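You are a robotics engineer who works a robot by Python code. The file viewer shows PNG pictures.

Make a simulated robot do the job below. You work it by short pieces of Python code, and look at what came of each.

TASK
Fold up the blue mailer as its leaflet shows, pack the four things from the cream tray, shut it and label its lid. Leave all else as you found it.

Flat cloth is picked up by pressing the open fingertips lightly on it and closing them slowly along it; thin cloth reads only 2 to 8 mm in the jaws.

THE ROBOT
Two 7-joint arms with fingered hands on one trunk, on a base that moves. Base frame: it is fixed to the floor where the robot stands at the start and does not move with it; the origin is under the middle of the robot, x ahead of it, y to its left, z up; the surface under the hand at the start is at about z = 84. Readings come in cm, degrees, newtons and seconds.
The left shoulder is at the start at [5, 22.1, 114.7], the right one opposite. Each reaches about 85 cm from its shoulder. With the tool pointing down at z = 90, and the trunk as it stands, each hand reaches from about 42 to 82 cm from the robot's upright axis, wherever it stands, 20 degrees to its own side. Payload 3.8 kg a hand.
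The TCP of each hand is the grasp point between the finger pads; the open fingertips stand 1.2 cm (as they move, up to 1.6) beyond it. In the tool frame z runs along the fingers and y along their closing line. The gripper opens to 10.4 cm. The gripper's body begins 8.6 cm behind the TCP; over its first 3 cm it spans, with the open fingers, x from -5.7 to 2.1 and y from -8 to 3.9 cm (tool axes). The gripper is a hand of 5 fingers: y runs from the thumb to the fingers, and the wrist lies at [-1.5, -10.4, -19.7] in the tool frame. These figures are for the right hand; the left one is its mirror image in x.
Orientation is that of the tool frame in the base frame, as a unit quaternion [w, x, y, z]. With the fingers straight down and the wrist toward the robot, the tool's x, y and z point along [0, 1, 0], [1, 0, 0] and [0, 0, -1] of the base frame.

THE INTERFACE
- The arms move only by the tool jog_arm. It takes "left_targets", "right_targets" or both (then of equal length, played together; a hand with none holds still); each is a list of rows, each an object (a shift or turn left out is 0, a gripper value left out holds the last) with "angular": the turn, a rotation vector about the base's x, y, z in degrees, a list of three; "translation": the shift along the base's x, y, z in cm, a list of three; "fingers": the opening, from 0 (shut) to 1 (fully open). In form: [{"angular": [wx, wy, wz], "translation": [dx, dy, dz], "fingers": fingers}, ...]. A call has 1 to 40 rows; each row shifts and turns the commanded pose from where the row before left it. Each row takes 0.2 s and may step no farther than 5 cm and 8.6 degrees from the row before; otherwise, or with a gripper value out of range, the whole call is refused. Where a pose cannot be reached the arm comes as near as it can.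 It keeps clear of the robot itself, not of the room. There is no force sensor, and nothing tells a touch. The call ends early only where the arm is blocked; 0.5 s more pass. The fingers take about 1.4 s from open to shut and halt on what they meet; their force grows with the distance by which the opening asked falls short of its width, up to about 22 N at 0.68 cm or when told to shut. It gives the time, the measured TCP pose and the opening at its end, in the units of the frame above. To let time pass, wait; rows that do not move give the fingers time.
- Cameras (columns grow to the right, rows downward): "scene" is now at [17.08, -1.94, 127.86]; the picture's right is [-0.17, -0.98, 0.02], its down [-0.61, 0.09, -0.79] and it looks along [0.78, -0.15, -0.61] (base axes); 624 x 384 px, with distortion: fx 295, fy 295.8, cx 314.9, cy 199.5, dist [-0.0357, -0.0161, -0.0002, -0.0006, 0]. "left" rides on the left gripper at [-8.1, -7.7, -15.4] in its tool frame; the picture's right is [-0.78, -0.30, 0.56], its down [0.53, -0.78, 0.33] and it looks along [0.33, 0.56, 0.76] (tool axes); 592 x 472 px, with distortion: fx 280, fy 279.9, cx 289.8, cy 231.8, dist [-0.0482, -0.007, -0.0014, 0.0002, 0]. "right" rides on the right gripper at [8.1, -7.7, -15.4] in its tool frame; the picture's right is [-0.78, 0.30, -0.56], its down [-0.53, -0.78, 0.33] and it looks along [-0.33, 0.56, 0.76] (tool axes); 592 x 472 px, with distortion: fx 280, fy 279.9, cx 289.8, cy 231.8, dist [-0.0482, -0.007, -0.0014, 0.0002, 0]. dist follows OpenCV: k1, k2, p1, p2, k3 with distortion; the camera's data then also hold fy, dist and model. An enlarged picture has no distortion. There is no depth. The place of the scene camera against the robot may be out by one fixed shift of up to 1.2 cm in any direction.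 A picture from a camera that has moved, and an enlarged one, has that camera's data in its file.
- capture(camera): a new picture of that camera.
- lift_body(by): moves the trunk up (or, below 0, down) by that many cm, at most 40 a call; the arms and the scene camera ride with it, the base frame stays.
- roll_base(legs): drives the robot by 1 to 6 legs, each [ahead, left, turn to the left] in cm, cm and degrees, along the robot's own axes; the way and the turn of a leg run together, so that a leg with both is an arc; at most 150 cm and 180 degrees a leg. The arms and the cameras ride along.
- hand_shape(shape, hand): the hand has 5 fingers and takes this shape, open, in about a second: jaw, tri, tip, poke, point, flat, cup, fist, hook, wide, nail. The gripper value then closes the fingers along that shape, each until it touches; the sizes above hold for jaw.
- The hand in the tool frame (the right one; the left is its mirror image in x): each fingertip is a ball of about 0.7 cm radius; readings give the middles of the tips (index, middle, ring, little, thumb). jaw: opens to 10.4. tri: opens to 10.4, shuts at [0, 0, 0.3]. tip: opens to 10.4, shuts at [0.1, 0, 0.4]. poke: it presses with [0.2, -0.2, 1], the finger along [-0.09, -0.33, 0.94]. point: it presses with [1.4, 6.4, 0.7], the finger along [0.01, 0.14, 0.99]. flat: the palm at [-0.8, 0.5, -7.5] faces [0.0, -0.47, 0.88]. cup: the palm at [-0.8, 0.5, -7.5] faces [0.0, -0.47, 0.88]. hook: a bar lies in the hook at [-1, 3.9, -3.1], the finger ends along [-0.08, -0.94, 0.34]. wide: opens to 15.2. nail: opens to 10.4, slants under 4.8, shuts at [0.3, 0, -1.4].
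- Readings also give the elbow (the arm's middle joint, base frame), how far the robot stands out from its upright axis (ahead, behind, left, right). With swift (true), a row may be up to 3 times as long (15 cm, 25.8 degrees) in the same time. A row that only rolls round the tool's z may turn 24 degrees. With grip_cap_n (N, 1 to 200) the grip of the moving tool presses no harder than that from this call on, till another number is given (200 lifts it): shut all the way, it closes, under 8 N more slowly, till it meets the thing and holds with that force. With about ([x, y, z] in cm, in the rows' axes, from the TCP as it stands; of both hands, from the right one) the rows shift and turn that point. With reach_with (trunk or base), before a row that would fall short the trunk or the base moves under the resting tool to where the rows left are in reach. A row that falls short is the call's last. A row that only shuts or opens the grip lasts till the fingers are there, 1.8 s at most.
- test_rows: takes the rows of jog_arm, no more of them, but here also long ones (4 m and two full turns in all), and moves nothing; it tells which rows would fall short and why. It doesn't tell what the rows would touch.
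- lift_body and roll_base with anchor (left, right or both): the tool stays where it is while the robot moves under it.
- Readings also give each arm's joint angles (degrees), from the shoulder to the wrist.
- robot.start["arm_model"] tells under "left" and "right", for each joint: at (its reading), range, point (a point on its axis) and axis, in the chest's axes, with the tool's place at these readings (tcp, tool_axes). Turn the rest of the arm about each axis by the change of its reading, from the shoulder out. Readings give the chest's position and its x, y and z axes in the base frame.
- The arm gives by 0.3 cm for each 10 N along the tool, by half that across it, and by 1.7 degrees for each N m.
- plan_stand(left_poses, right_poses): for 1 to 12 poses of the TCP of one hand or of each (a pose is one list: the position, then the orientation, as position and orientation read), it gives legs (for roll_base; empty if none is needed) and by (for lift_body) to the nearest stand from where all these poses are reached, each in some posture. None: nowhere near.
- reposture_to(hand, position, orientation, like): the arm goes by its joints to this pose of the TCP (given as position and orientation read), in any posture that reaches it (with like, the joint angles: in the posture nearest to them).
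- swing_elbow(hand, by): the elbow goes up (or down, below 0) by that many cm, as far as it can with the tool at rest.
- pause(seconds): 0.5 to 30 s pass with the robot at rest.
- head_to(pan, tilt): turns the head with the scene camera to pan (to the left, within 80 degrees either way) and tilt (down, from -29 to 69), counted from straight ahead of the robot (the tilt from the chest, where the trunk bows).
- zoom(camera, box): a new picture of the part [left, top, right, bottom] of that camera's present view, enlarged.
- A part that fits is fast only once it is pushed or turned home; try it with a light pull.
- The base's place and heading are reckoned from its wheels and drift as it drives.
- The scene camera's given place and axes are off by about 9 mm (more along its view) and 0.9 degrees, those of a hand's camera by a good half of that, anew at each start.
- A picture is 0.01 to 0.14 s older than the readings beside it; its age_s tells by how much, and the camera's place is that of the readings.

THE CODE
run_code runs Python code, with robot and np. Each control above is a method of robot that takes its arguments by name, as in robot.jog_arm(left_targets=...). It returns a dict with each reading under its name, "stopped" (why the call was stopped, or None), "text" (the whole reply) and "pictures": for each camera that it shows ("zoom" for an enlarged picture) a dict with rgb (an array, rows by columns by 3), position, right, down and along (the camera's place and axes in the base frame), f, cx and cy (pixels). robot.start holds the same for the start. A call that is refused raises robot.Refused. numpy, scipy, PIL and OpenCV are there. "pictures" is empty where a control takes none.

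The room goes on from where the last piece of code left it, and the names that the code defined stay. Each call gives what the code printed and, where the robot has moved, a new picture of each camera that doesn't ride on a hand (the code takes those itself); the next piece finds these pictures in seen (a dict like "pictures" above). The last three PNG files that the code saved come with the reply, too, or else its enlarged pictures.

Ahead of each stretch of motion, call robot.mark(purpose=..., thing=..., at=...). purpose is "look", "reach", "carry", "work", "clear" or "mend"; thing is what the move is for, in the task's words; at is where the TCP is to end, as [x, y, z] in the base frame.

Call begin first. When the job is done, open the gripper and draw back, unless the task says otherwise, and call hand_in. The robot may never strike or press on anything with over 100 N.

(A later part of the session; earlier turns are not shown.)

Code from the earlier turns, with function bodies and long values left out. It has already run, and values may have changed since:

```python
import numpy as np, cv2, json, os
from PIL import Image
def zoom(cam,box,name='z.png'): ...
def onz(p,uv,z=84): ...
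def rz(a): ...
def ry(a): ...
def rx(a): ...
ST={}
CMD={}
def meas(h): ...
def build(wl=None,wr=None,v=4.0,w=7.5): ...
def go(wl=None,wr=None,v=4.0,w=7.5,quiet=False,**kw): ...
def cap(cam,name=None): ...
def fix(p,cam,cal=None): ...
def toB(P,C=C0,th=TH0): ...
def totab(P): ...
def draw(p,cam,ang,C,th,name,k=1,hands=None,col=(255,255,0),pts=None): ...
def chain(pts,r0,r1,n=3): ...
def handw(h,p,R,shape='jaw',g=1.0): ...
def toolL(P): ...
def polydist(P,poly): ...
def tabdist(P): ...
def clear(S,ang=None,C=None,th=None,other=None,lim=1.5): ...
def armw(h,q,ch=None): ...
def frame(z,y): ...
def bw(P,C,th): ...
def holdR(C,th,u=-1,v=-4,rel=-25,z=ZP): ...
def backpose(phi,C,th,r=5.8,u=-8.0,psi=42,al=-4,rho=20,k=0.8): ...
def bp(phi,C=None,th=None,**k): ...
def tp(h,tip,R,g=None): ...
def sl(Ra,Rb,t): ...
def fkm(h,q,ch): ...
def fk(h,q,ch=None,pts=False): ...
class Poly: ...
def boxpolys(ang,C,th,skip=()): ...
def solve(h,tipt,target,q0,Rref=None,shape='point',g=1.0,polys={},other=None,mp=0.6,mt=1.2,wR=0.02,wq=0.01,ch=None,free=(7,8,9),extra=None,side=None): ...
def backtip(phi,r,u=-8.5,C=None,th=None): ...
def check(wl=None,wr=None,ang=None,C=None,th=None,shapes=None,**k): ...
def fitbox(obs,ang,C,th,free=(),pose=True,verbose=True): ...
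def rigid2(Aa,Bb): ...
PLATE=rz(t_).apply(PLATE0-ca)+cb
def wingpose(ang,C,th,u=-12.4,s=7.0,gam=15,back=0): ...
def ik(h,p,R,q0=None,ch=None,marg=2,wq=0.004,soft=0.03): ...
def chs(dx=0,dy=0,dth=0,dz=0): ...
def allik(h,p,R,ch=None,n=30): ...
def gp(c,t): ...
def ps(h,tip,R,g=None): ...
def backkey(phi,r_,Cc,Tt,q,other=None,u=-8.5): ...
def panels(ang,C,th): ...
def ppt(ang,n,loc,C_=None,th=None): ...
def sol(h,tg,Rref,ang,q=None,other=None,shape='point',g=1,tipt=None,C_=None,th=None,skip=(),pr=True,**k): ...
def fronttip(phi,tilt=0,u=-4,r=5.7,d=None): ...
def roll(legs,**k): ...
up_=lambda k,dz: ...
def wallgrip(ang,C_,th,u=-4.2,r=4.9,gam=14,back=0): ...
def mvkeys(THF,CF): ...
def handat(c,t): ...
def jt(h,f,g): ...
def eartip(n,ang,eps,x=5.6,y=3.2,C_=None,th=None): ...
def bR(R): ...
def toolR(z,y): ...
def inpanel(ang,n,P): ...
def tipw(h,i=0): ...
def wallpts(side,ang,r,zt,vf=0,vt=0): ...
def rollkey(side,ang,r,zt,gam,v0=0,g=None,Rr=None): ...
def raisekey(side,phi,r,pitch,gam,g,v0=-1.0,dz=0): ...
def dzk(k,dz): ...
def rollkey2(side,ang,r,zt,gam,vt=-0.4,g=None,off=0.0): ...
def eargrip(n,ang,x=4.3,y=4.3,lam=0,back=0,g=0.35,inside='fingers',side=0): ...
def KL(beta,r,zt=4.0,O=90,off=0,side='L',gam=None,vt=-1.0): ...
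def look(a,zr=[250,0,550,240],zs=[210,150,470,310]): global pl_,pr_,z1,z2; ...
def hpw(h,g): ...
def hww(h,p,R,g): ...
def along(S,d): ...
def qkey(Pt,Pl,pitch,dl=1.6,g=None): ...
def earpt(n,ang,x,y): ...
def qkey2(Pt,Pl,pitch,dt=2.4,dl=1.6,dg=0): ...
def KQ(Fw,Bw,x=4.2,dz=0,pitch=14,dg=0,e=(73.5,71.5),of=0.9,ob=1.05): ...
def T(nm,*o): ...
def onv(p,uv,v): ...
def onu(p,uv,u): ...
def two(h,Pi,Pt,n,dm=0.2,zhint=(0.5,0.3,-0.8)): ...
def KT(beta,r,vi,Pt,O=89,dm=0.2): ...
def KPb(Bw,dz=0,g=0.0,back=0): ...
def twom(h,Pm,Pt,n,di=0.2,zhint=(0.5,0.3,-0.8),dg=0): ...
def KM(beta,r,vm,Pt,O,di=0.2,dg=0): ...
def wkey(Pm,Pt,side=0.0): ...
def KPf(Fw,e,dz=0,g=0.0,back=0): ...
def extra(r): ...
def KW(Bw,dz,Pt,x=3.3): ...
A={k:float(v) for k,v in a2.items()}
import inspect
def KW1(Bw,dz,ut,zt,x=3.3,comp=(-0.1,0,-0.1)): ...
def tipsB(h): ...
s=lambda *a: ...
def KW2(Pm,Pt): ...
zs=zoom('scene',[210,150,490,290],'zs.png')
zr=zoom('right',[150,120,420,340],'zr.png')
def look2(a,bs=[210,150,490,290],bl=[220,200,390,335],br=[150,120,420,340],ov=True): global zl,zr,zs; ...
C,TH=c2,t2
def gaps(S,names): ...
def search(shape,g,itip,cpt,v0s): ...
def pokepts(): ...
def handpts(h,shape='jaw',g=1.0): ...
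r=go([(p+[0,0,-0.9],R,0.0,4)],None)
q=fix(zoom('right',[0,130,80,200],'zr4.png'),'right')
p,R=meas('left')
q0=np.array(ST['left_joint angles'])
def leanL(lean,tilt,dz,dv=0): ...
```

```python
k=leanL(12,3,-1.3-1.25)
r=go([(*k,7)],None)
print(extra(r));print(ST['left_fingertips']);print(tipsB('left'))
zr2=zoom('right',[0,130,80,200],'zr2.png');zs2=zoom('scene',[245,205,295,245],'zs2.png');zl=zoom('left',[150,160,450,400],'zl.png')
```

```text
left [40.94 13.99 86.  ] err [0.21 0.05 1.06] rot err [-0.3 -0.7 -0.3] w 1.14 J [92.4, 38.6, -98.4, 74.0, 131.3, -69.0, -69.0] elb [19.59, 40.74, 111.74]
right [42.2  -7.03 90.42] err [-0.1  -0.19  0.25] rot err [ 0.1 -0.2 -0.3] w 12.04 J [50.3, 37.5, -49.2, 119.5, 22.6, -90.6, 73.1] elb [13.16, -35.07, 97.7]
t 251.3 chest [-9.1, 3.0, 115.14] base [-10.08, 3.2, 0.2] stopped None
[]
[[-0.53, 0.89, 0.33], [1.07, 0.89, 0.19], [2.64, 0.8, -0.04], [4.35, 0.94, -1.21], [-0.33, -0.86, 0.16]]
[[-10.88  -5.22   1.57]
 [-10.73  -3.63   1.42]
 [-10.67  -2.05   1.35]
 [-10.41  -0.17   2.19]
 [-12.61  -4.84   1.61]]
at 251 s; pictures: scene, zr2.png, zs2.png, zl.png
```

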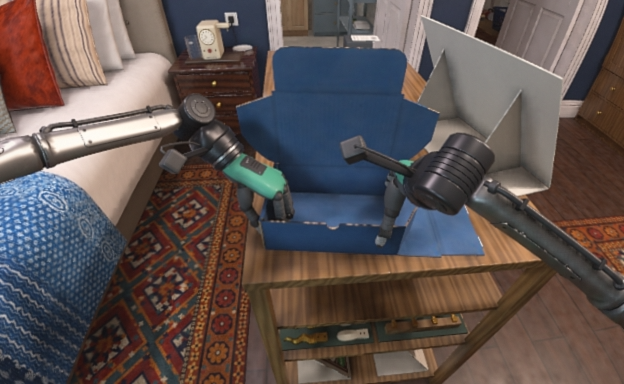

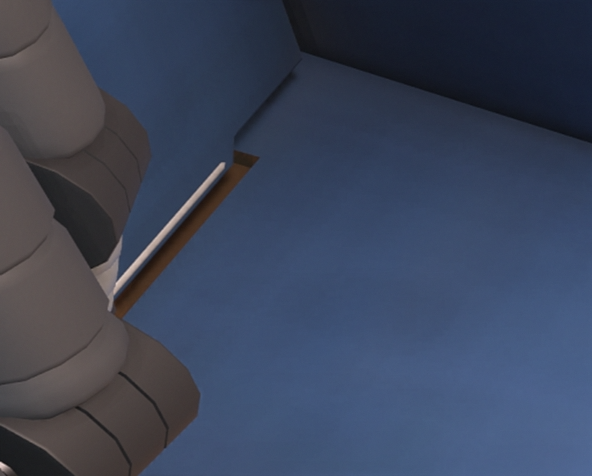

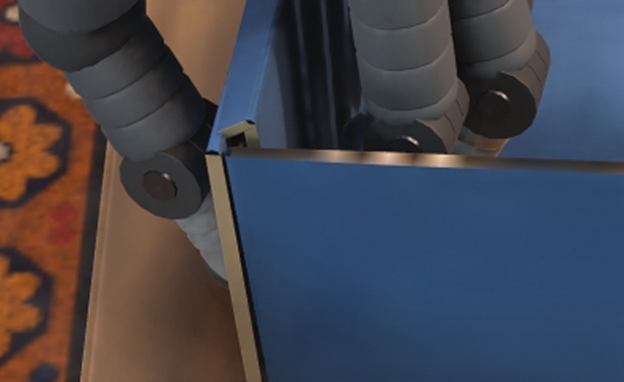

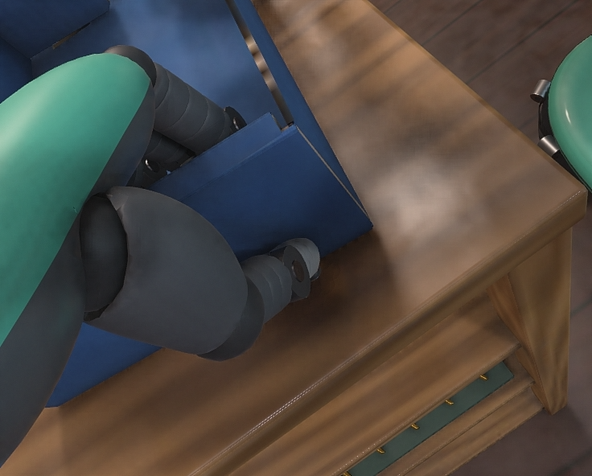

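```python
zs2=zoom('scene',[225,160,305,230],'zs2.png');draw(zs2,'scene',A,C,TH,'zs2.png',k=1.5)
pr_=cap('right');zr3=zoom('right',[0,20,130,130],'zr3.png')
p,R=meas('left')
for lean,tilt,dz in[(0,0,0),(6,0,0),(10,0,0.1),(14,0,0.2),(10,4,0.1)]:
    k=leanL(lean,tilt,dz);S=handw('left',k[0],k[1],'jaw',0.03);B_=toB(S[:,:3],C,TH)
    G=gaps(S,['SL','WL','L','B','F'])
    print(lean,tilt,'tips z',B_[[9,19,29,39,49],2].round(1),{n:(float(round(v.min(),1)),int(v.argmin())) for n,v in G.items()})
```

```text
0 0 tips z [1.6 1.2 1.3 2.2 1.5] {'SL': (0.5, 61), 'WL': (2.9, 63), 'L': (4.6, 30), 'B': (5.1, 30), 'F': (1.8, 9)}
6 0 tips z [1.6 1.1 1.  1.8 1.5] {'SL': (-0.0, 61), 'WL': (1.6, 63), 'L': (3.7, 30), 'B': (4.1, 30), 'F': (1.8, 9)}
10 0 tips z [1.8 1.1 0.9 1.5 1.6] {'SL': (-0.3, 61), 'WL': (1.0, 62), 'L': (3.2, 30), 'B': (3.5, 30), 'F': (1.8, 9)}
14 0 tips z [1.9 1.2 0.9 1.3 1.7] {'SL': (-0.6, 61), 'WL': (0.2, 62), 'L': (2.8, 30), 'B': (2.9, 30), 'F': (1.8, 9)}
10 4 tips z [1.8 1.2 1.  1.6 1.5] {'SL': (-0.5, 61), 'WL': (1.5, 62), 'L': (3.2, 30), 'B': (3.5, 30), 'F': (1.8, 9)}
at 251 s; pictures: zs2.png, zr3.png
```

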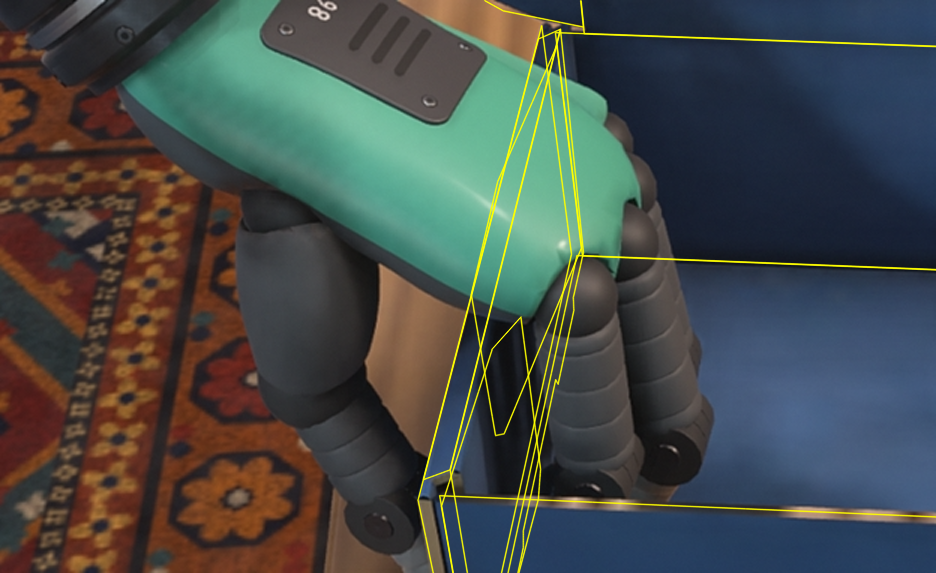

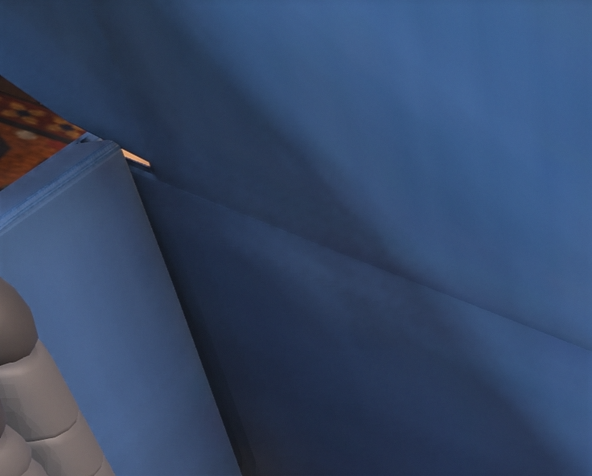

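```python
k=leanL(12,4,0.1-1.2)
r=go([(*k,6)],None)
print(extra(r));print(ST['left_fingertips']);print(tipsB('left'))
zr2=zoom('right',[0,130,80,200],'zr2.png');zs2=zoom('scene',[245,205,295,245],'zs2.png');zr3=zoom('right',[0,20,130,130],'zr3.png')
```

```text
left [41.29 13.54 85.86] err [ 0.35 -0.45  0.96] rot err [-0.2 -2.3 -0.8] w 1.03 J [88.4, 31.9, -95.5, 59.2, 138.0, -80.0, -72.3] elb [21.01, 37.93, 109.67]
right [42.16 -6.89 90.53] err [-0.14 -0.05  0.36] rot err [ 0.1 -0.2 -0.3] w 12.04 J [50.3, 37.5, -49.2, 119.5, 22.6, -90.6, 73.1] elb [12.91, -35.06, 97.61]
t 253.0 chest [-9.11, 3.09, 115.3] base [-10.08, 3.19, 0.2] stopped None
[]
[[-0.51, 0.99, 0.38], [1.14, 0.97, 0.2], [2.64, 0.8, -0.04], [4.35, 0.94, -1.21], [-0.39, -0.83, 0.03]]
[[-10.32  -4.9    1.57]
 [-10.16  -3.3    1.17]
 [-10.16  -1.8    0.87]
 [ -9.93   0.2    1.4 ]
 [-12.14  -4.52   1.6 ]]
at 253 s; pictures: scene, zr2.png, zs2.png, zr3.png
```

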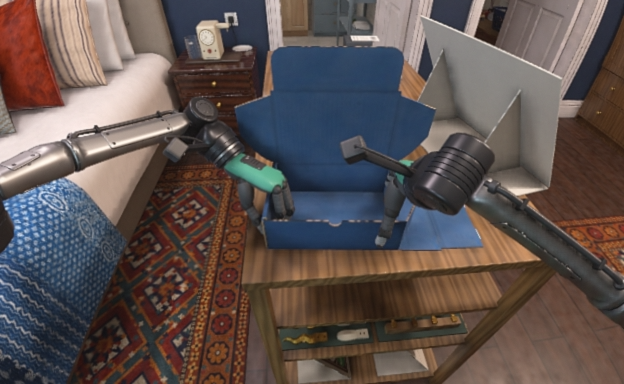

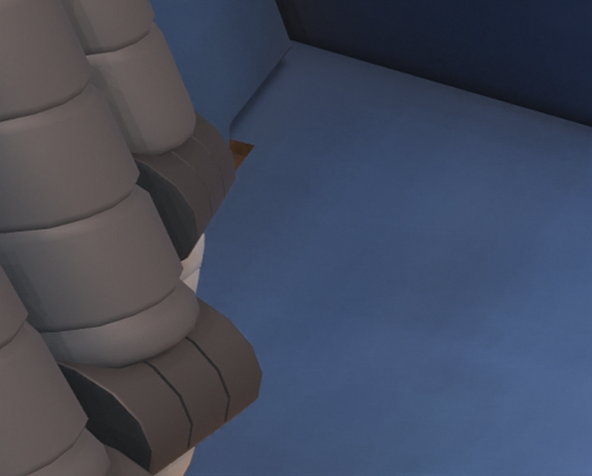

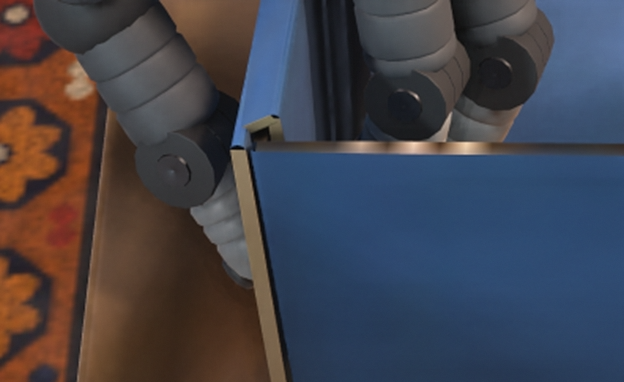

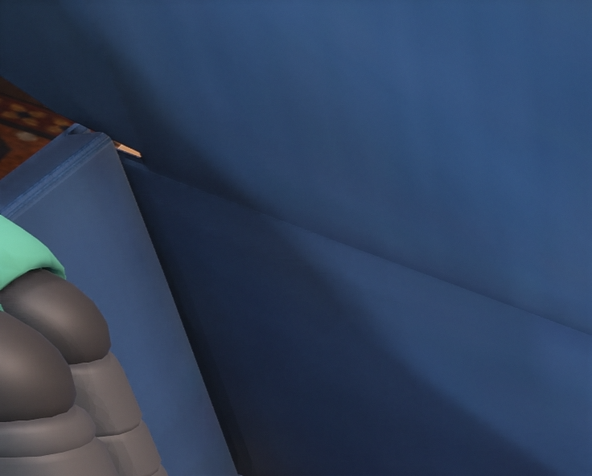

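```python
print(r['text'][:300])
zs2=zoom('scene',[255,210,279,228],'zs2.png');zr2=zoom('right',[20,128,56,158],'zr2.png');zr3=zoom('right',[5,38,41,68],'zr3.png')
```

```text
time: 253.0
left_position: [41.29, 13.54, 85.86]
left_orientation: [0.061, 0.981, -0.055, -0.175]
left_width: 1.03
left_shape: jaw
left_fingertips: [[-0.51, 0.99, 0.38], [1.14, 0.97, 0.2], [2.64, 0.8, -0.04], [4.35, 0.94, -1.21], [-0.39, -0.83, 0.03]]
left_joint angles: [88.4, 31.9, -95.5, 59.2, 138
at 253 s; pictures: zs2.png, zr2.png, zr3.png
```

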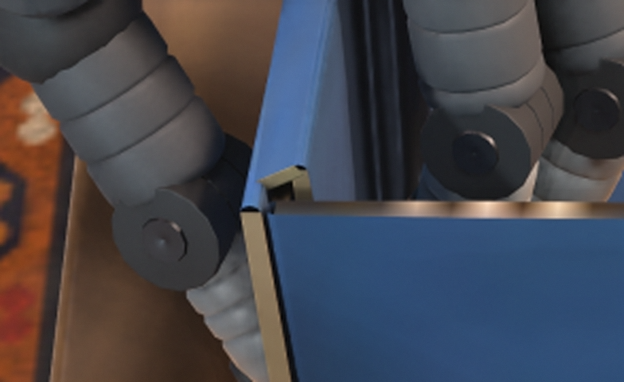

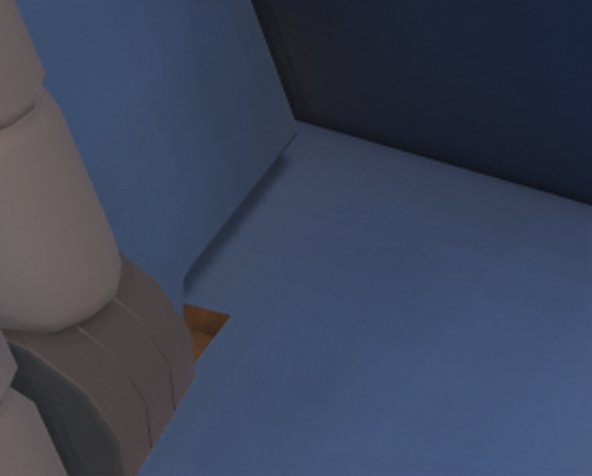

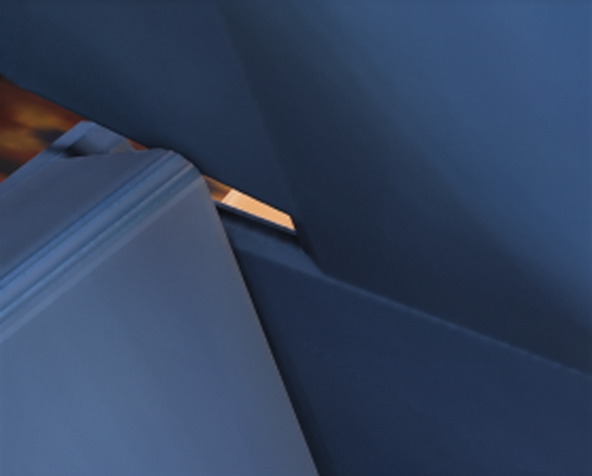

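```python
p,R,g=CMD['left']
r=go([(p+[0,0,-0.65],rz(TH)*rx(-3)*rz(-TH)*R,0.0,4)],None)
print(extra(r));print(ST['left_fingertips']);print(tipsB('left'))
zs2=zoom('scene',[255,210,279,228],'zs2.png');zr2=zoom('right',[20,128,56,158],'zr2.png');zr3=zoom('right',[5,38,41,68],'zr3.png')
```

```text
left [41.19 13.63 85.93] err [ 0.25 -0.36  1.68] rot err [-0.4 -4.3 -1.2] w 1.02 J [89.3, 30.1, -98.0, 56.1, 140.7, -81.3, -73.9] elb [21.64, 37.39, 110.04]
right [42.01 -7.01 90.5 ] err [-0.29 -0.17  0.33] rot err [ 0.1 -0.3 -0.2] w 12.04 J [50.3, 37.6, -49.2, 119.5, 22.6, -90.6, 73.1] elb [13.17, -35.18, 97.62]
t 254.1 chest [-9.39, 2.98, 115.19] base [-10.08, 3.2, 0.2] stopped None
[]
[[-0.51, 0.99, 0.38], [1.14, 0.97, 0.2], [2.71, 0.73, -0.09], [4.35, 0.94, -1.21], [-0.45, -0.69, 0.11]]
[[-10.42  -5.01   1.65]
 [-10.24  -3.41   1.23]
 [-10.29  -1.83   0.91]
 [ -9.98   0.08   1.4 ]
 [-12.09  -4.71   1.64]]
at 254 s; pictures: scene, zs2.png, zr2.png, zr3.png
```

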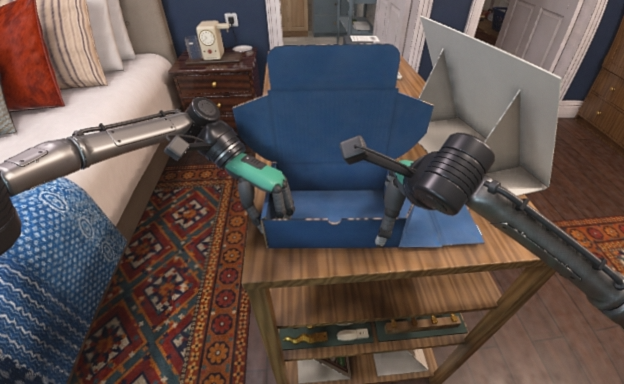

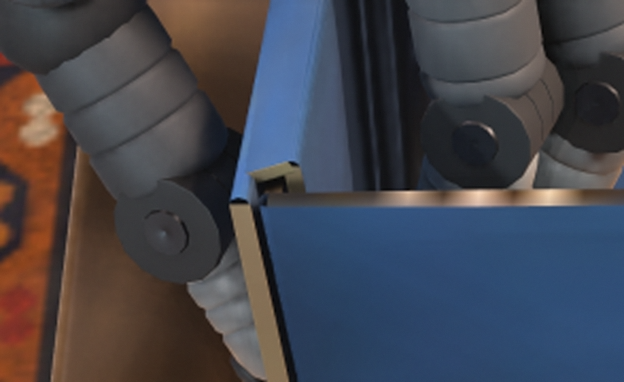

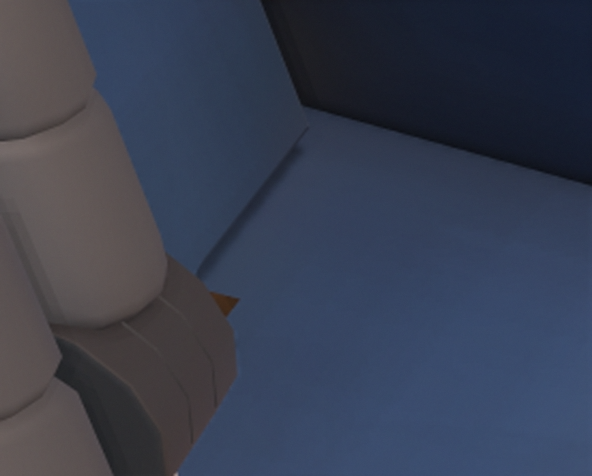

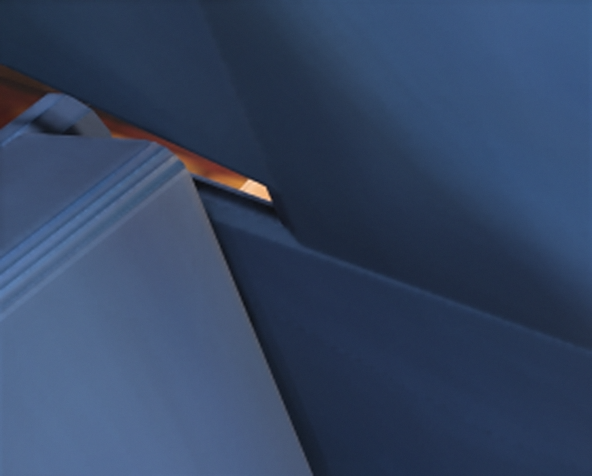

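```python
p,R=meas('left');Pc=bw([-11.2,3,7.9],C,TH)
def lz(a): return rz(TH)*rx(-a)*rz(-TH)
pn=Pc+lz(2.5).apply(p-Pc);Rn=lz(2.5)*R
print(pn-p)
r=go([(pn+[0,0,-0.3],lz(1)*Rn,0.0,4)],None,grip_cap_n=7)
print(extra(r));print(ST['left_fingertips']);print(tipsB('left'))
zs2=zoom('scene',[255,210,279,228],'zs2.png');zr2=zoom('right',[20,128,56,158],'zr2.png');zr3=zoom('right',[5,38,41,68],'zr3.png')
```

```text
[-0.26  0.    0.32]
left [41.27 13.42 86.34] err [ 0.34 -0.21  0.39] rot err [-0.1 -1.5 -0.3] w 1.05 J [89.3, 29.5, -97.4, 55.4, 140.8, -83.2, -72.6] elb [21.72, 36.73, 110.14]
right [42.26 -7.08 90.42] err [-0.04 -0.24  0.25] rot err [ 0.  -0.  -0.2] w 12.04 J [50.4, 37.5, -49.1, 119.6, 22.7, -90.8, 73.1] elb [12.98, -35.09, 97.92]
t 255.4 chest [-8.88, 3.0, 115.09] base [-10.07, 3.19, 0.2] stopped None
[]
[[-0.59, 1.08, 0.39], [1.13, 1.03, 0.33], [2.7, 0.73, -0.05], [4.34, 0.8, -1.17], [-0.24, -0.99, 0.17]]
[[-10.13  -5.02   2.12]
 [ -9.95  -3.42   1.51]
 [-10.07  -1.81   1.21]
 [ -9.88   0.13   1.61]
 [-12.15  -4.43   1.88]]
at 255 s; pictures: scene, zs2.png, zr2.png, zr3.png
```

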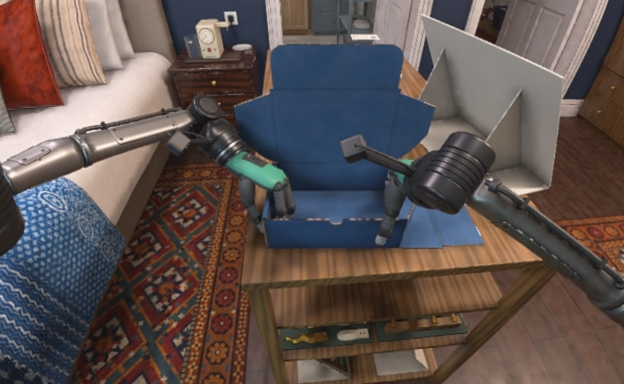

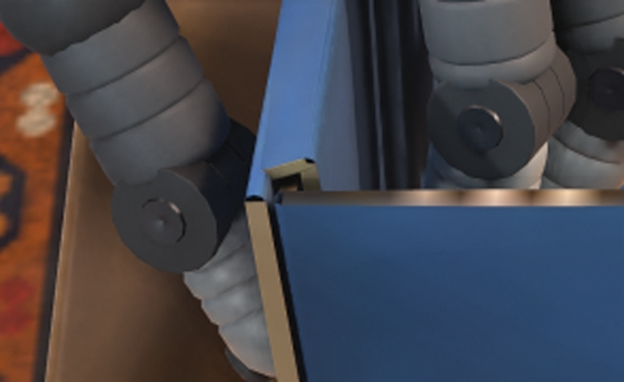

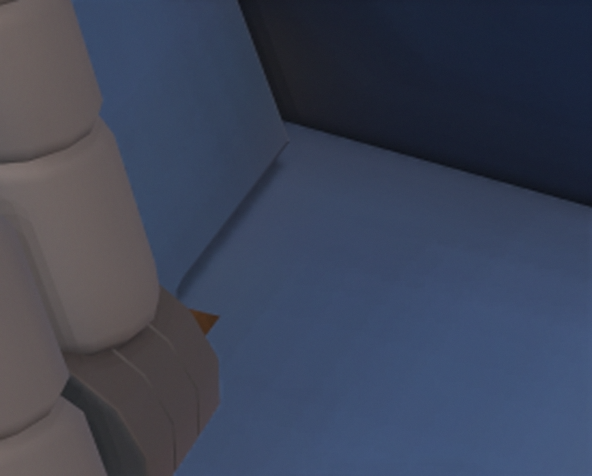

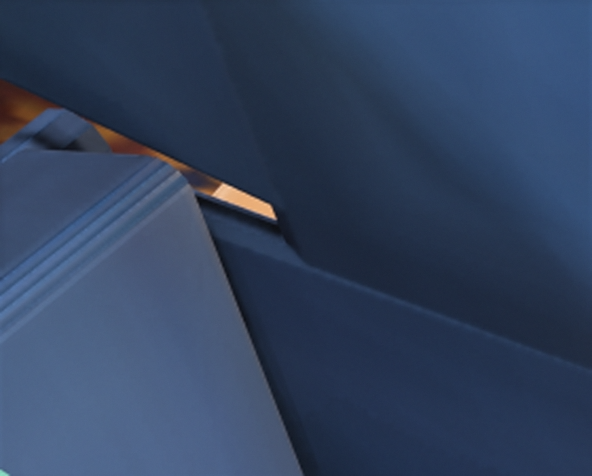

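```python
r=go([(pn+[0,0,-1.35],lz(5.5)*Rn,0.0,5)],None)
print(extra(r));print(ST['left_fingertips']);print(tipsB('left'))
zs2=zoom('scene',[255,210,279,228],'zs2.png');zr2=zoom('right',[20,128,56,158],'zr2.png');zr3=zoom('right',[5,38,41,68],'zr3.png')
```

```text
left [41.25 13.1  86.08] err [ 0.32 -0.53  1.18] rot err [-0.2 -4.6 -0.6] w 0.93 J [86.4, 26.5, -93.1, 49.9, 138.0, -87.0, -72.6] elb [21.77, 35.44, 109.36]
right [42.08 -7.02 90.5 ] err [-0.22 -0.18  0.33] rot err [ 0.1 -0.2 -0.3] w 12.04 J [50.1, 37.6, -49.3, 119.3, 22.5, -90.4, 73.2] elb [12.97, -35.11, 97.69]
t 256.9 chest [-9.14, 2.85, 115.41] base [-10.08, 3.19, 0.2] stopped None
[]
[[-0.59, 1.08, 0.39], [1.13, 1.03, 0.33], [2.7, 0.73, -0.05], [4.23, 0.89, -1.2], [-0.36, -1.03, 0.18]]
[[ -9.82  -5.04   1.88]
 [ -9.63  -3.46   1.23]
 [ -9.73  -1.86   0.89]
 [ -9.47  -0.01   1.33]
 [-11.88  -4.56   1.66]]
at 257 s; pictures: scene, zs2.png, zr2.png, zr3.png
```

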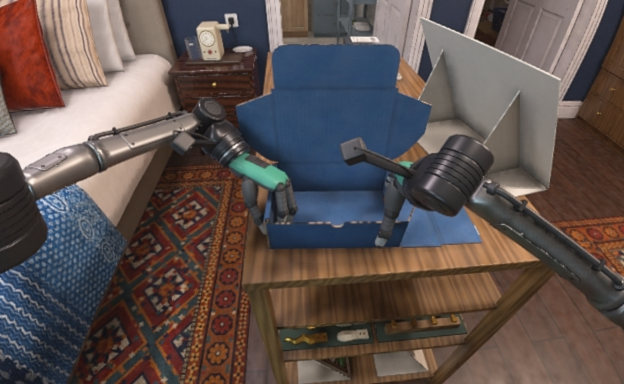

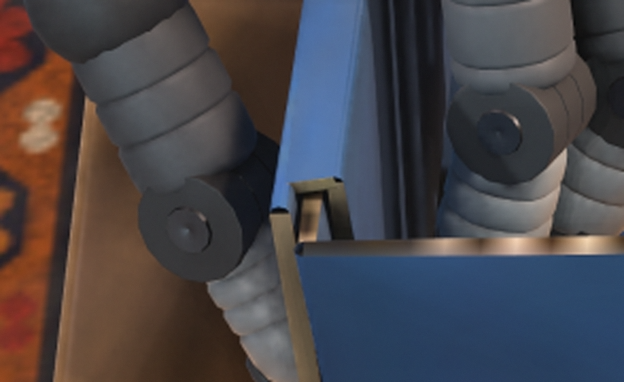

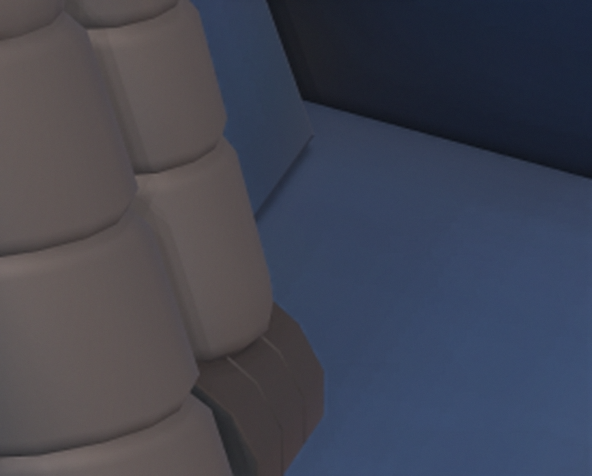

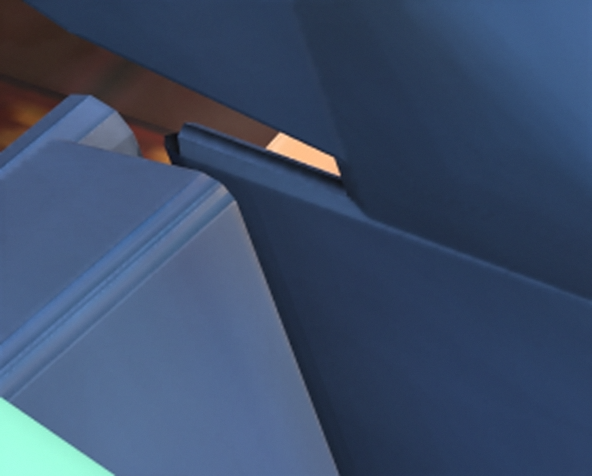

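```python
look2(A,bl=[250,180,400,300],ov=False)
```

```text
at 257 s; pictures: zs.png, zl.png, zr.png
```

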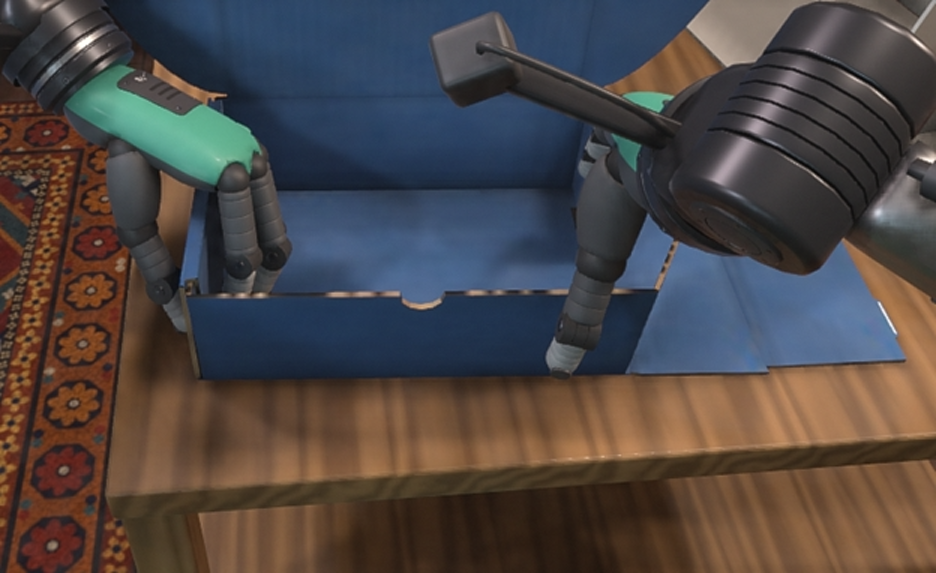

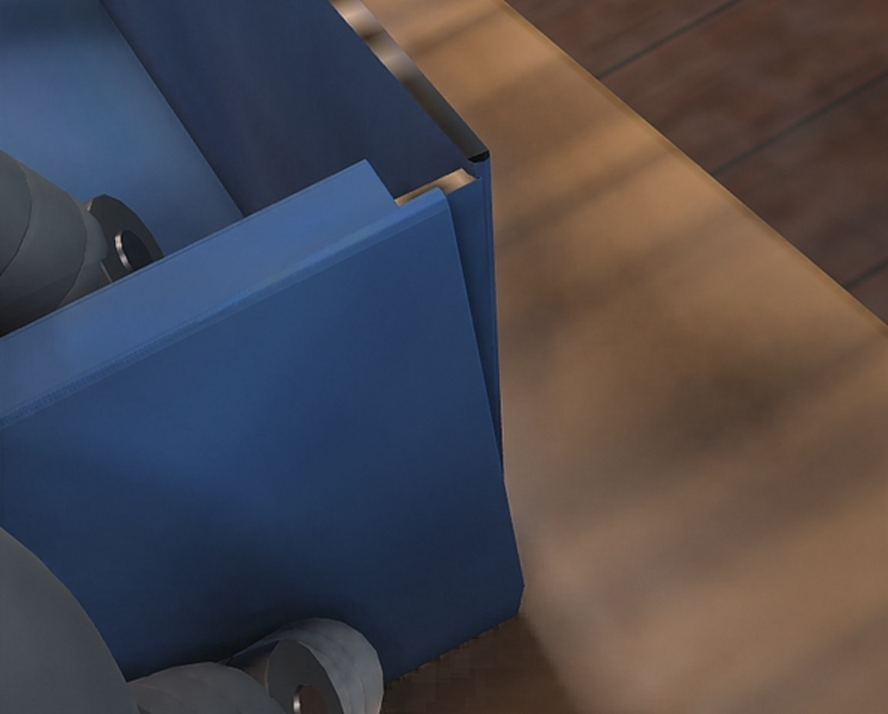

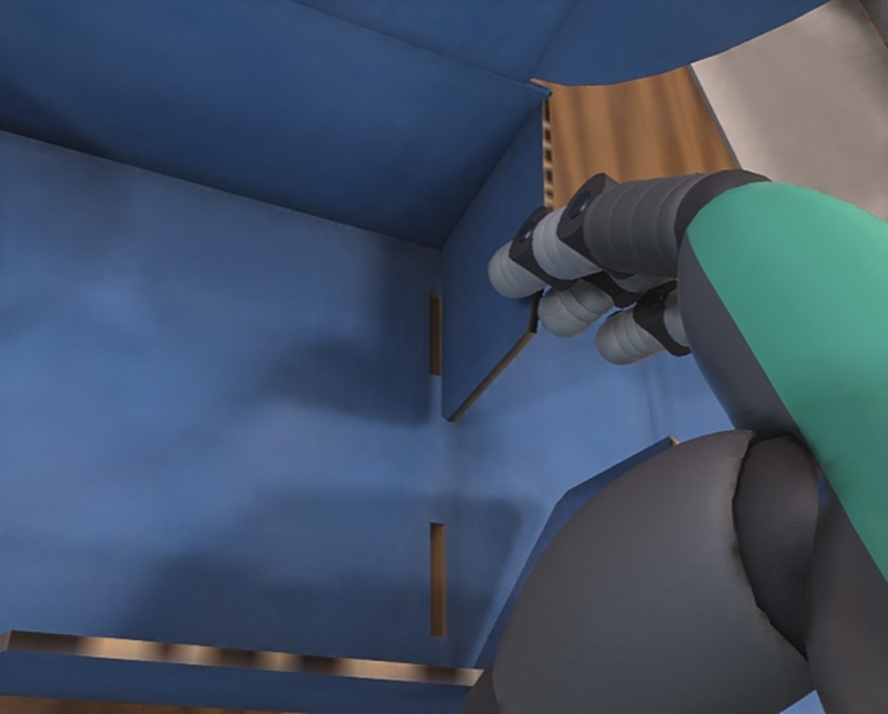

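```python
a2,c2,t2=fitbox([('scene',zs,[('F',0,s(627,374)),('F',1,s(202,379)),('F',6,s(657,291)),('F',2,s(189,297)),('OR',2,s(767,372)),('IR',2,s(905,360))]),
 ('right',zr,[('eBR',3,s(534,331)),('eBR',2,s(451,419)),('L',1,s(531,79)),('bot',2,s(442,248))]),
 ('left',zl,[('OL',3,s(443,193)),('F',2,s(487,154))])],{**A,'SL':80,'IL':100},C,TH,free=['F','B','eBR','OL'])
A.update(a2);C,TH=c2,t2
print(tipsB('left'));print(tipsB('right'))
for z_,c_,n in((zs,'scene','zs.png'),(zl,'left','zl.png'),(zr,'right','zr.png')): draw(z_,c_,A,C,TH,n,k=1.5)
pp,FRp=panels(A,C,TH);print(pp['IR'].round(1),PLATE)
```

```text
C [46.57  1.89 84.25] th -86.3 {'B': np.float64(90.3), 'L': -2.0, 'F': np.float64(84.7), 'eBR': np.float64(90.5), 'eFR': 61.6, 'eBL': 81.2, 'eFL': 92.3, 'OL': np.float64(89.7), 'SL': 80, 'IL': 100} res [-0.1 -0.   0.2 -0.   0.1 -0.  -0.  -0.1 -0.1  0.1 -0.2  0.2 -0.   0.   0.1 -0.1 -0.   0.   0.1 -0.1  0.1 -0.1  0.  -0.2]
[[-10.57  -5.46   1.88]
 [-10.26  -3.9    1.23]
 [-10.26  -2.29   0.89]
 [ -9.87  -0.46   1.33]
 [-12.59  -4.83   1.66]]
[[ 10.22   1.47   6.99]
 [ 11.78   0.96   6.62]
 [ 13.44   0.47   6.65]
 [ 15.14  -0.52   8.35]
 [  6.47 -11.48   6.02]]
[[ 55.1 -17.5  84.2]
 [ 40.6 -18.4  84.2]
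 [ 41.  -25.5  84.2]
 [ 42.8 -25.4  84.2]
 [ 42.9 -25.7  84.2]
 [ 45.6 -25.5  84.2]
 [ 45.8 -25.2  84.2]
 [ 50.8 -24.8  84.2]
 [ 51.  -25.2  84.2]
 [ 53.7 -25.   84.2]
 [ 53.8 -24.7  84.2]
 [ 55.6 -24.6  84.2]] [[ 51.35 -28.76  84.3 ]
 [ 57.56 -47.04  84.3 ]
 [ 97.47 -33.66  84.3 ]
 [ 91.26 -15.38  84.3 ]]
at 257 s; pictures: zs.png, zl.png, zr.png
```

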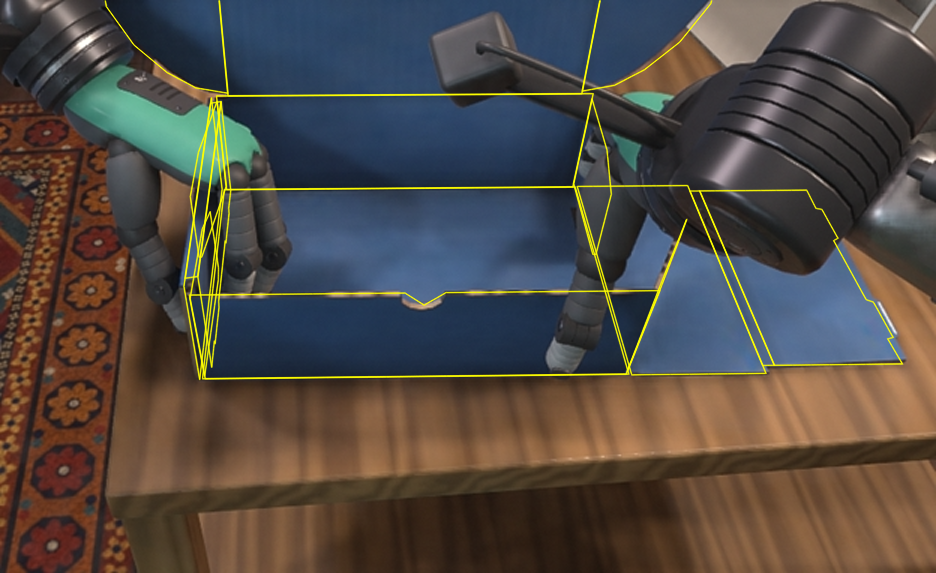

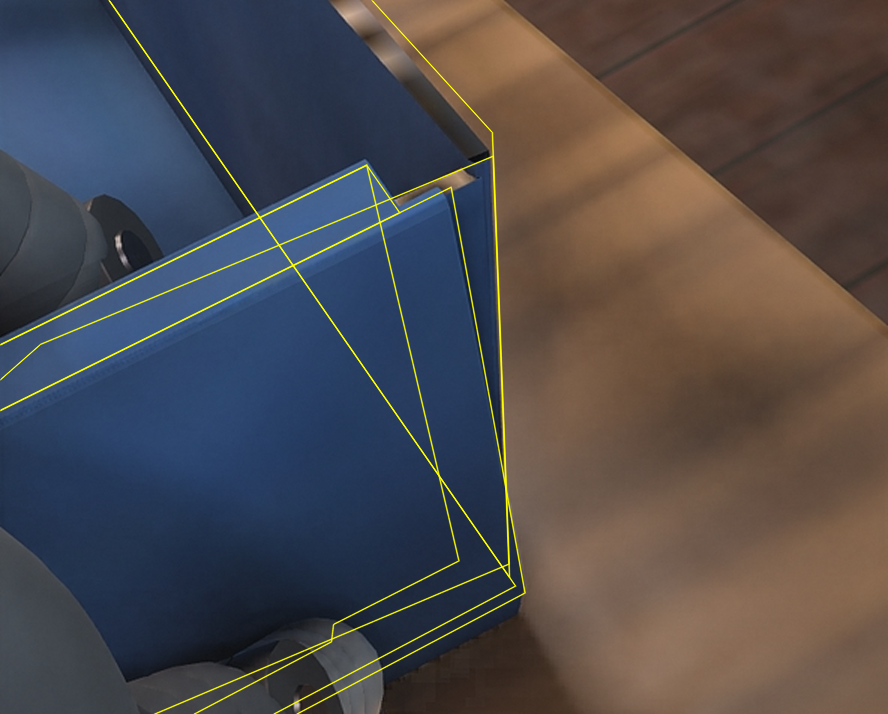

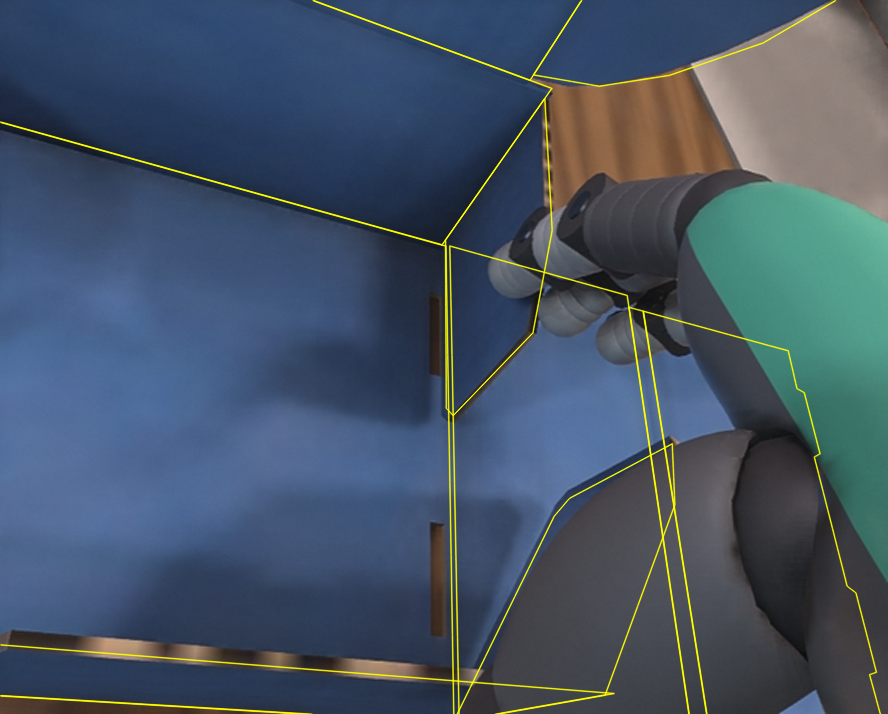

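```python
def chk2(wl=None,wr=None,ang=None,C_=None,th=None,lim=1.0,v=4.0,w=7.5,every=1,shapes=None,show=False,ch=None):
    rows,poses=build(wl,wr,v,w);q={h:None for h in poses};n=len(list(poses.values())[0])
    shp={h:ST[h+'_shape'] for h in('left','right')};shp.update(shapes or {})
    for i in list(range(0,n-1,every))+[n-1]:
        HW={};msg={}
        for h in('left','right'):
            p,R,g=poses[h][i] if h in poses else (*meas(h),CMD[h][2])
            HW[h]=hww(h,p,R,g) if shp[h]=='wide' else handw(h,p,R,shp[h],g)
            if h in poses:
                q[h],e1,e2=ik(h,p,R,q[h],ch);HW[h]=np.vstack([HW[h],armw(h,q[h],ch)]);msg[h]=f'IK{e1:.1f}/{e2:.1f} ' if e1>0.15 or e2>0.7 else ''
        for h in poses:
            a=ang(i,n) if callable(ang) else (A if ang is None else ang);c=C_(i,n) if callable(C_) else (C if C_ is None else C_);t_=th(i,n) if callable(th) else (TH if th is None else th)
            s_=msg[h]+clear(HW[h],a,c,t_,HW['left' if h=='right' else 'right'],lim)
            if s_ or show or i==n-1: print(i,h,poses[h][i][0].round(1),q[h].round(0) if(show or i==n-1 or msg[h]) else '',s_)
p,R,g=CMD['right']
k1=(p+rz(TH).apply([-2.5,0,1.2]),R,0.72)
P2,R2=wallgrip(A,C,TH,u=3.4,r=5.3,gam=-12)
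k2=(P2+rz(TH).apply([0,0.6,0.3]),R2,0.33);k3=(P2,R2,0.1)
P4,R4=wallgrip({**A,'F':91},C,TH,u=3.4,r=5.3,gam=-12)
chk2(None,[k1,k2,k3,(P4,R4,0.0)],v=3)
```

```text
0 right [42.1 -4.3 91.4]  F:0.7(thumb7)
1 right [41.1 -3.6 90.8]  F:0.9(thumb6)
4 right [38.4 -2.  89.5]  F:0.6(idx9)
5 right [39.  -2.  89.6] [ 51.  37. -51. 119.  35. -83.  61.] F:-0.6(thumb9)
at 257 s; pictures: none, as the robot has not moved
```

```python
robot.mark(purpose='work',thing='blue mailer: front wall upright',at=list(map(float,P4)))
r=go(None,[(*k1,2),(*k2,3),(*k3,2),(P2,R2,0.0,2),(P4,R4,0.0,3)],v=3,grip_cap_n=12)
print(extra(r));print(tipsB('left'));print(tipsB('right'))
zs2=zoom('scene',[255,210,279,228],'zs2.png');pr_=cap('right');zl=zoom('left',[250,180,400,300],'zl.png')
Image.fromarray(cv2.resize(np.ascontiguousarray(pr_['rgb']),None,fx=1.5,fy=1.5,interpolation=cv2.INTER_CUBIC)).save('r.png')
```

```text
left [41.35 13.15 86.05] err [ 0.42 -0.48  1.15] rot err [-0.1 -4.6 -0.6] w 0.95 J [86.5, 26.4, -93.1, 49.7, 138.1, -87.1, -72.5] elb [21.79, 35.52, 108.95]
right [38.71 -2.16 89.97] err [-0.26 -0.16  0.42] rot err [ 0.3 -0.2  0.1] w 0.25 J [51.0, 37.3, -50.0, 120.1, 35.3, -83.6, 60.6] elb [13.2, -34.95, 98.15]
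t 260.7 chest [-9.12, 2.85, 115.36] base [-10.09, 3.19, 0.2] stopped None
[]
[[-10.58  -5.39   1.88]
 [-10.31  -3.79   1.2 ]
 [-10.31  -2.18   0.86]
 [ -9.98  -0.25   1.25]
 [-12.58  -4.73   1.6 ]]
[[ 2.89 -7.66  5.46]
 [ 4.58 -7.55  5.07]
 [ 6.28 -7.4   5.13]
 [ 7.85 -7.56  5.96]
 [ 3.41 -8.85  5.72]]
at 261 s; pictures: scene, zs2.png, zl.png, r.png
```

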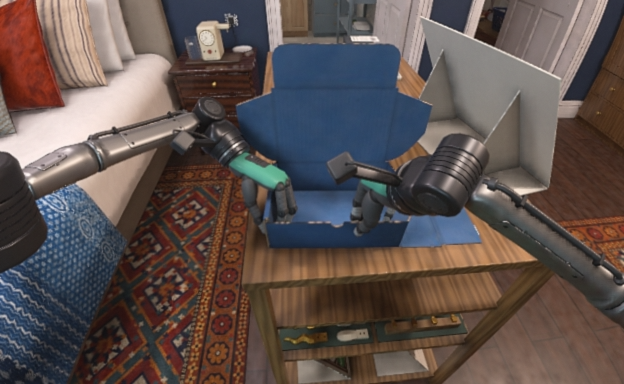

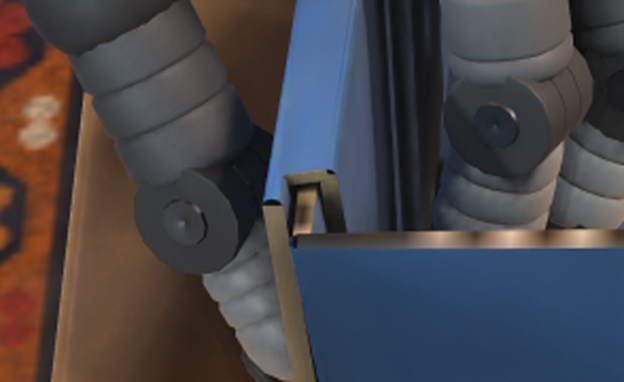

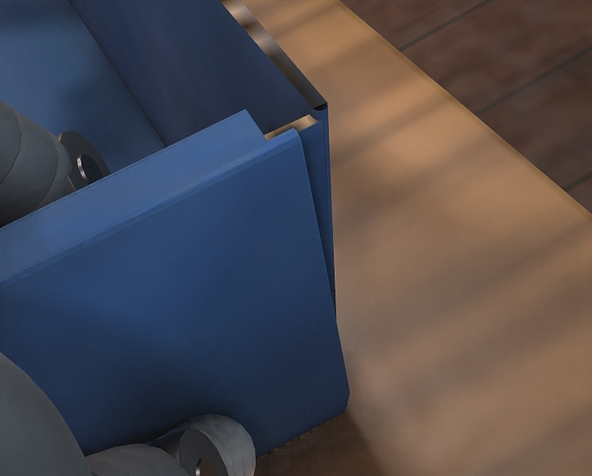

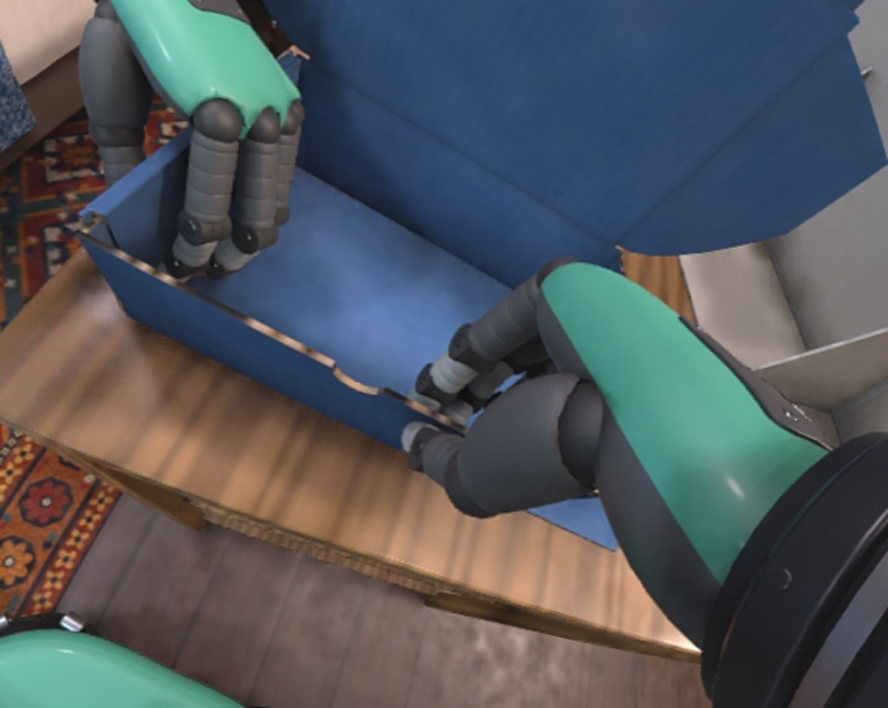

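```python
p,R,g=CMD['right']
r=go(None,[(p+rz(TH).apply([0,0.6,-0.1]),R,0.0,4)])
print(extra(r));print(tipsB('left'));print(tipsB('right'))
zs2=zoom('scene',[255,210,279,228],'zs2.png');zl=zoom('left',[250,180,400,300],'zl.png')
```

```text
left [41.36 13.14 86.04] err [ 0.43 -0.49  1.14] rot err [-0.1 -4.6 -0.6] w 0.95 J [86.4, 26.2, -93.1, 49.3, 138.1, -87.3, -72.6] elb [22.17, 35.18, 108.9]
right [39.17 -2.11 90.11] err [-0.4  -0.15  0.66] rot err [ 0.3 -0.2  0. ] w 0.15 J [51.4, 36.7, -50.0, 118.7, 35.4, -83.3, 60.0] elb [13.41, -34.71, 98.06]
t 261.9 chest [-9.18, 2.84, 115.36] base [-10.08, 3.19, 0.2] stopped None
[]
[[-10.56  -5.38   1.87]
 [-10.3   -3.78   1.19]
 [-10.3   -2.18   0.85]
 [ -9.97  -0.24   1.24]
 [-12.57  -4.72   1.59]]
[[ 2.74 -7.25  5.63]
 [ 4.49 -7.18  5.23]
 [ 6.18 -7.08  5.36]
 [ 7.87 -7.16  6.29]
 [ 3.43 -8.56  5.86]]
at 262 s; pictures: scene, zs2.png, zl.png
```

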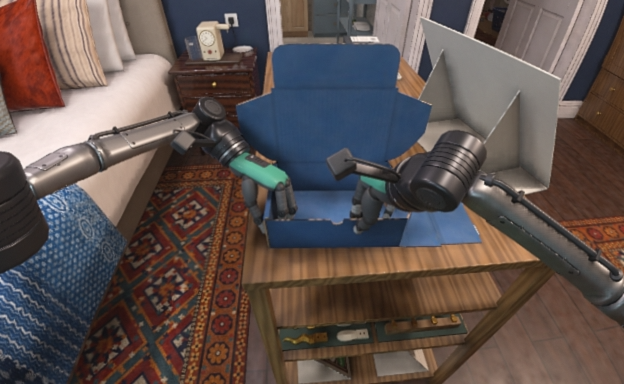

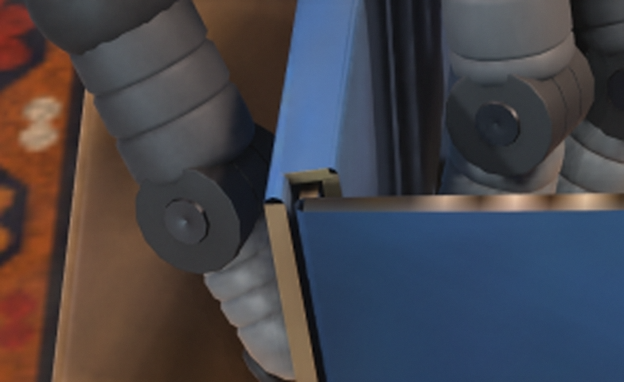

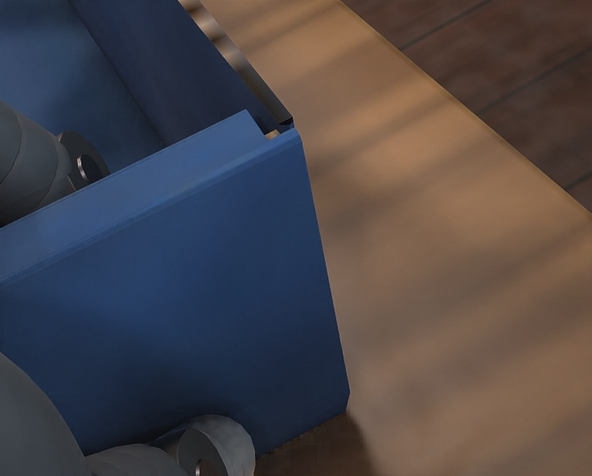

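```python
A.update(F=90)
look2(A,bs=[330,170,490,270],bl=[0,0,400,320],br=[200,100,500,380])
```

```text
at 262 s; pictures: zs.png, zl.png, zr.png
```

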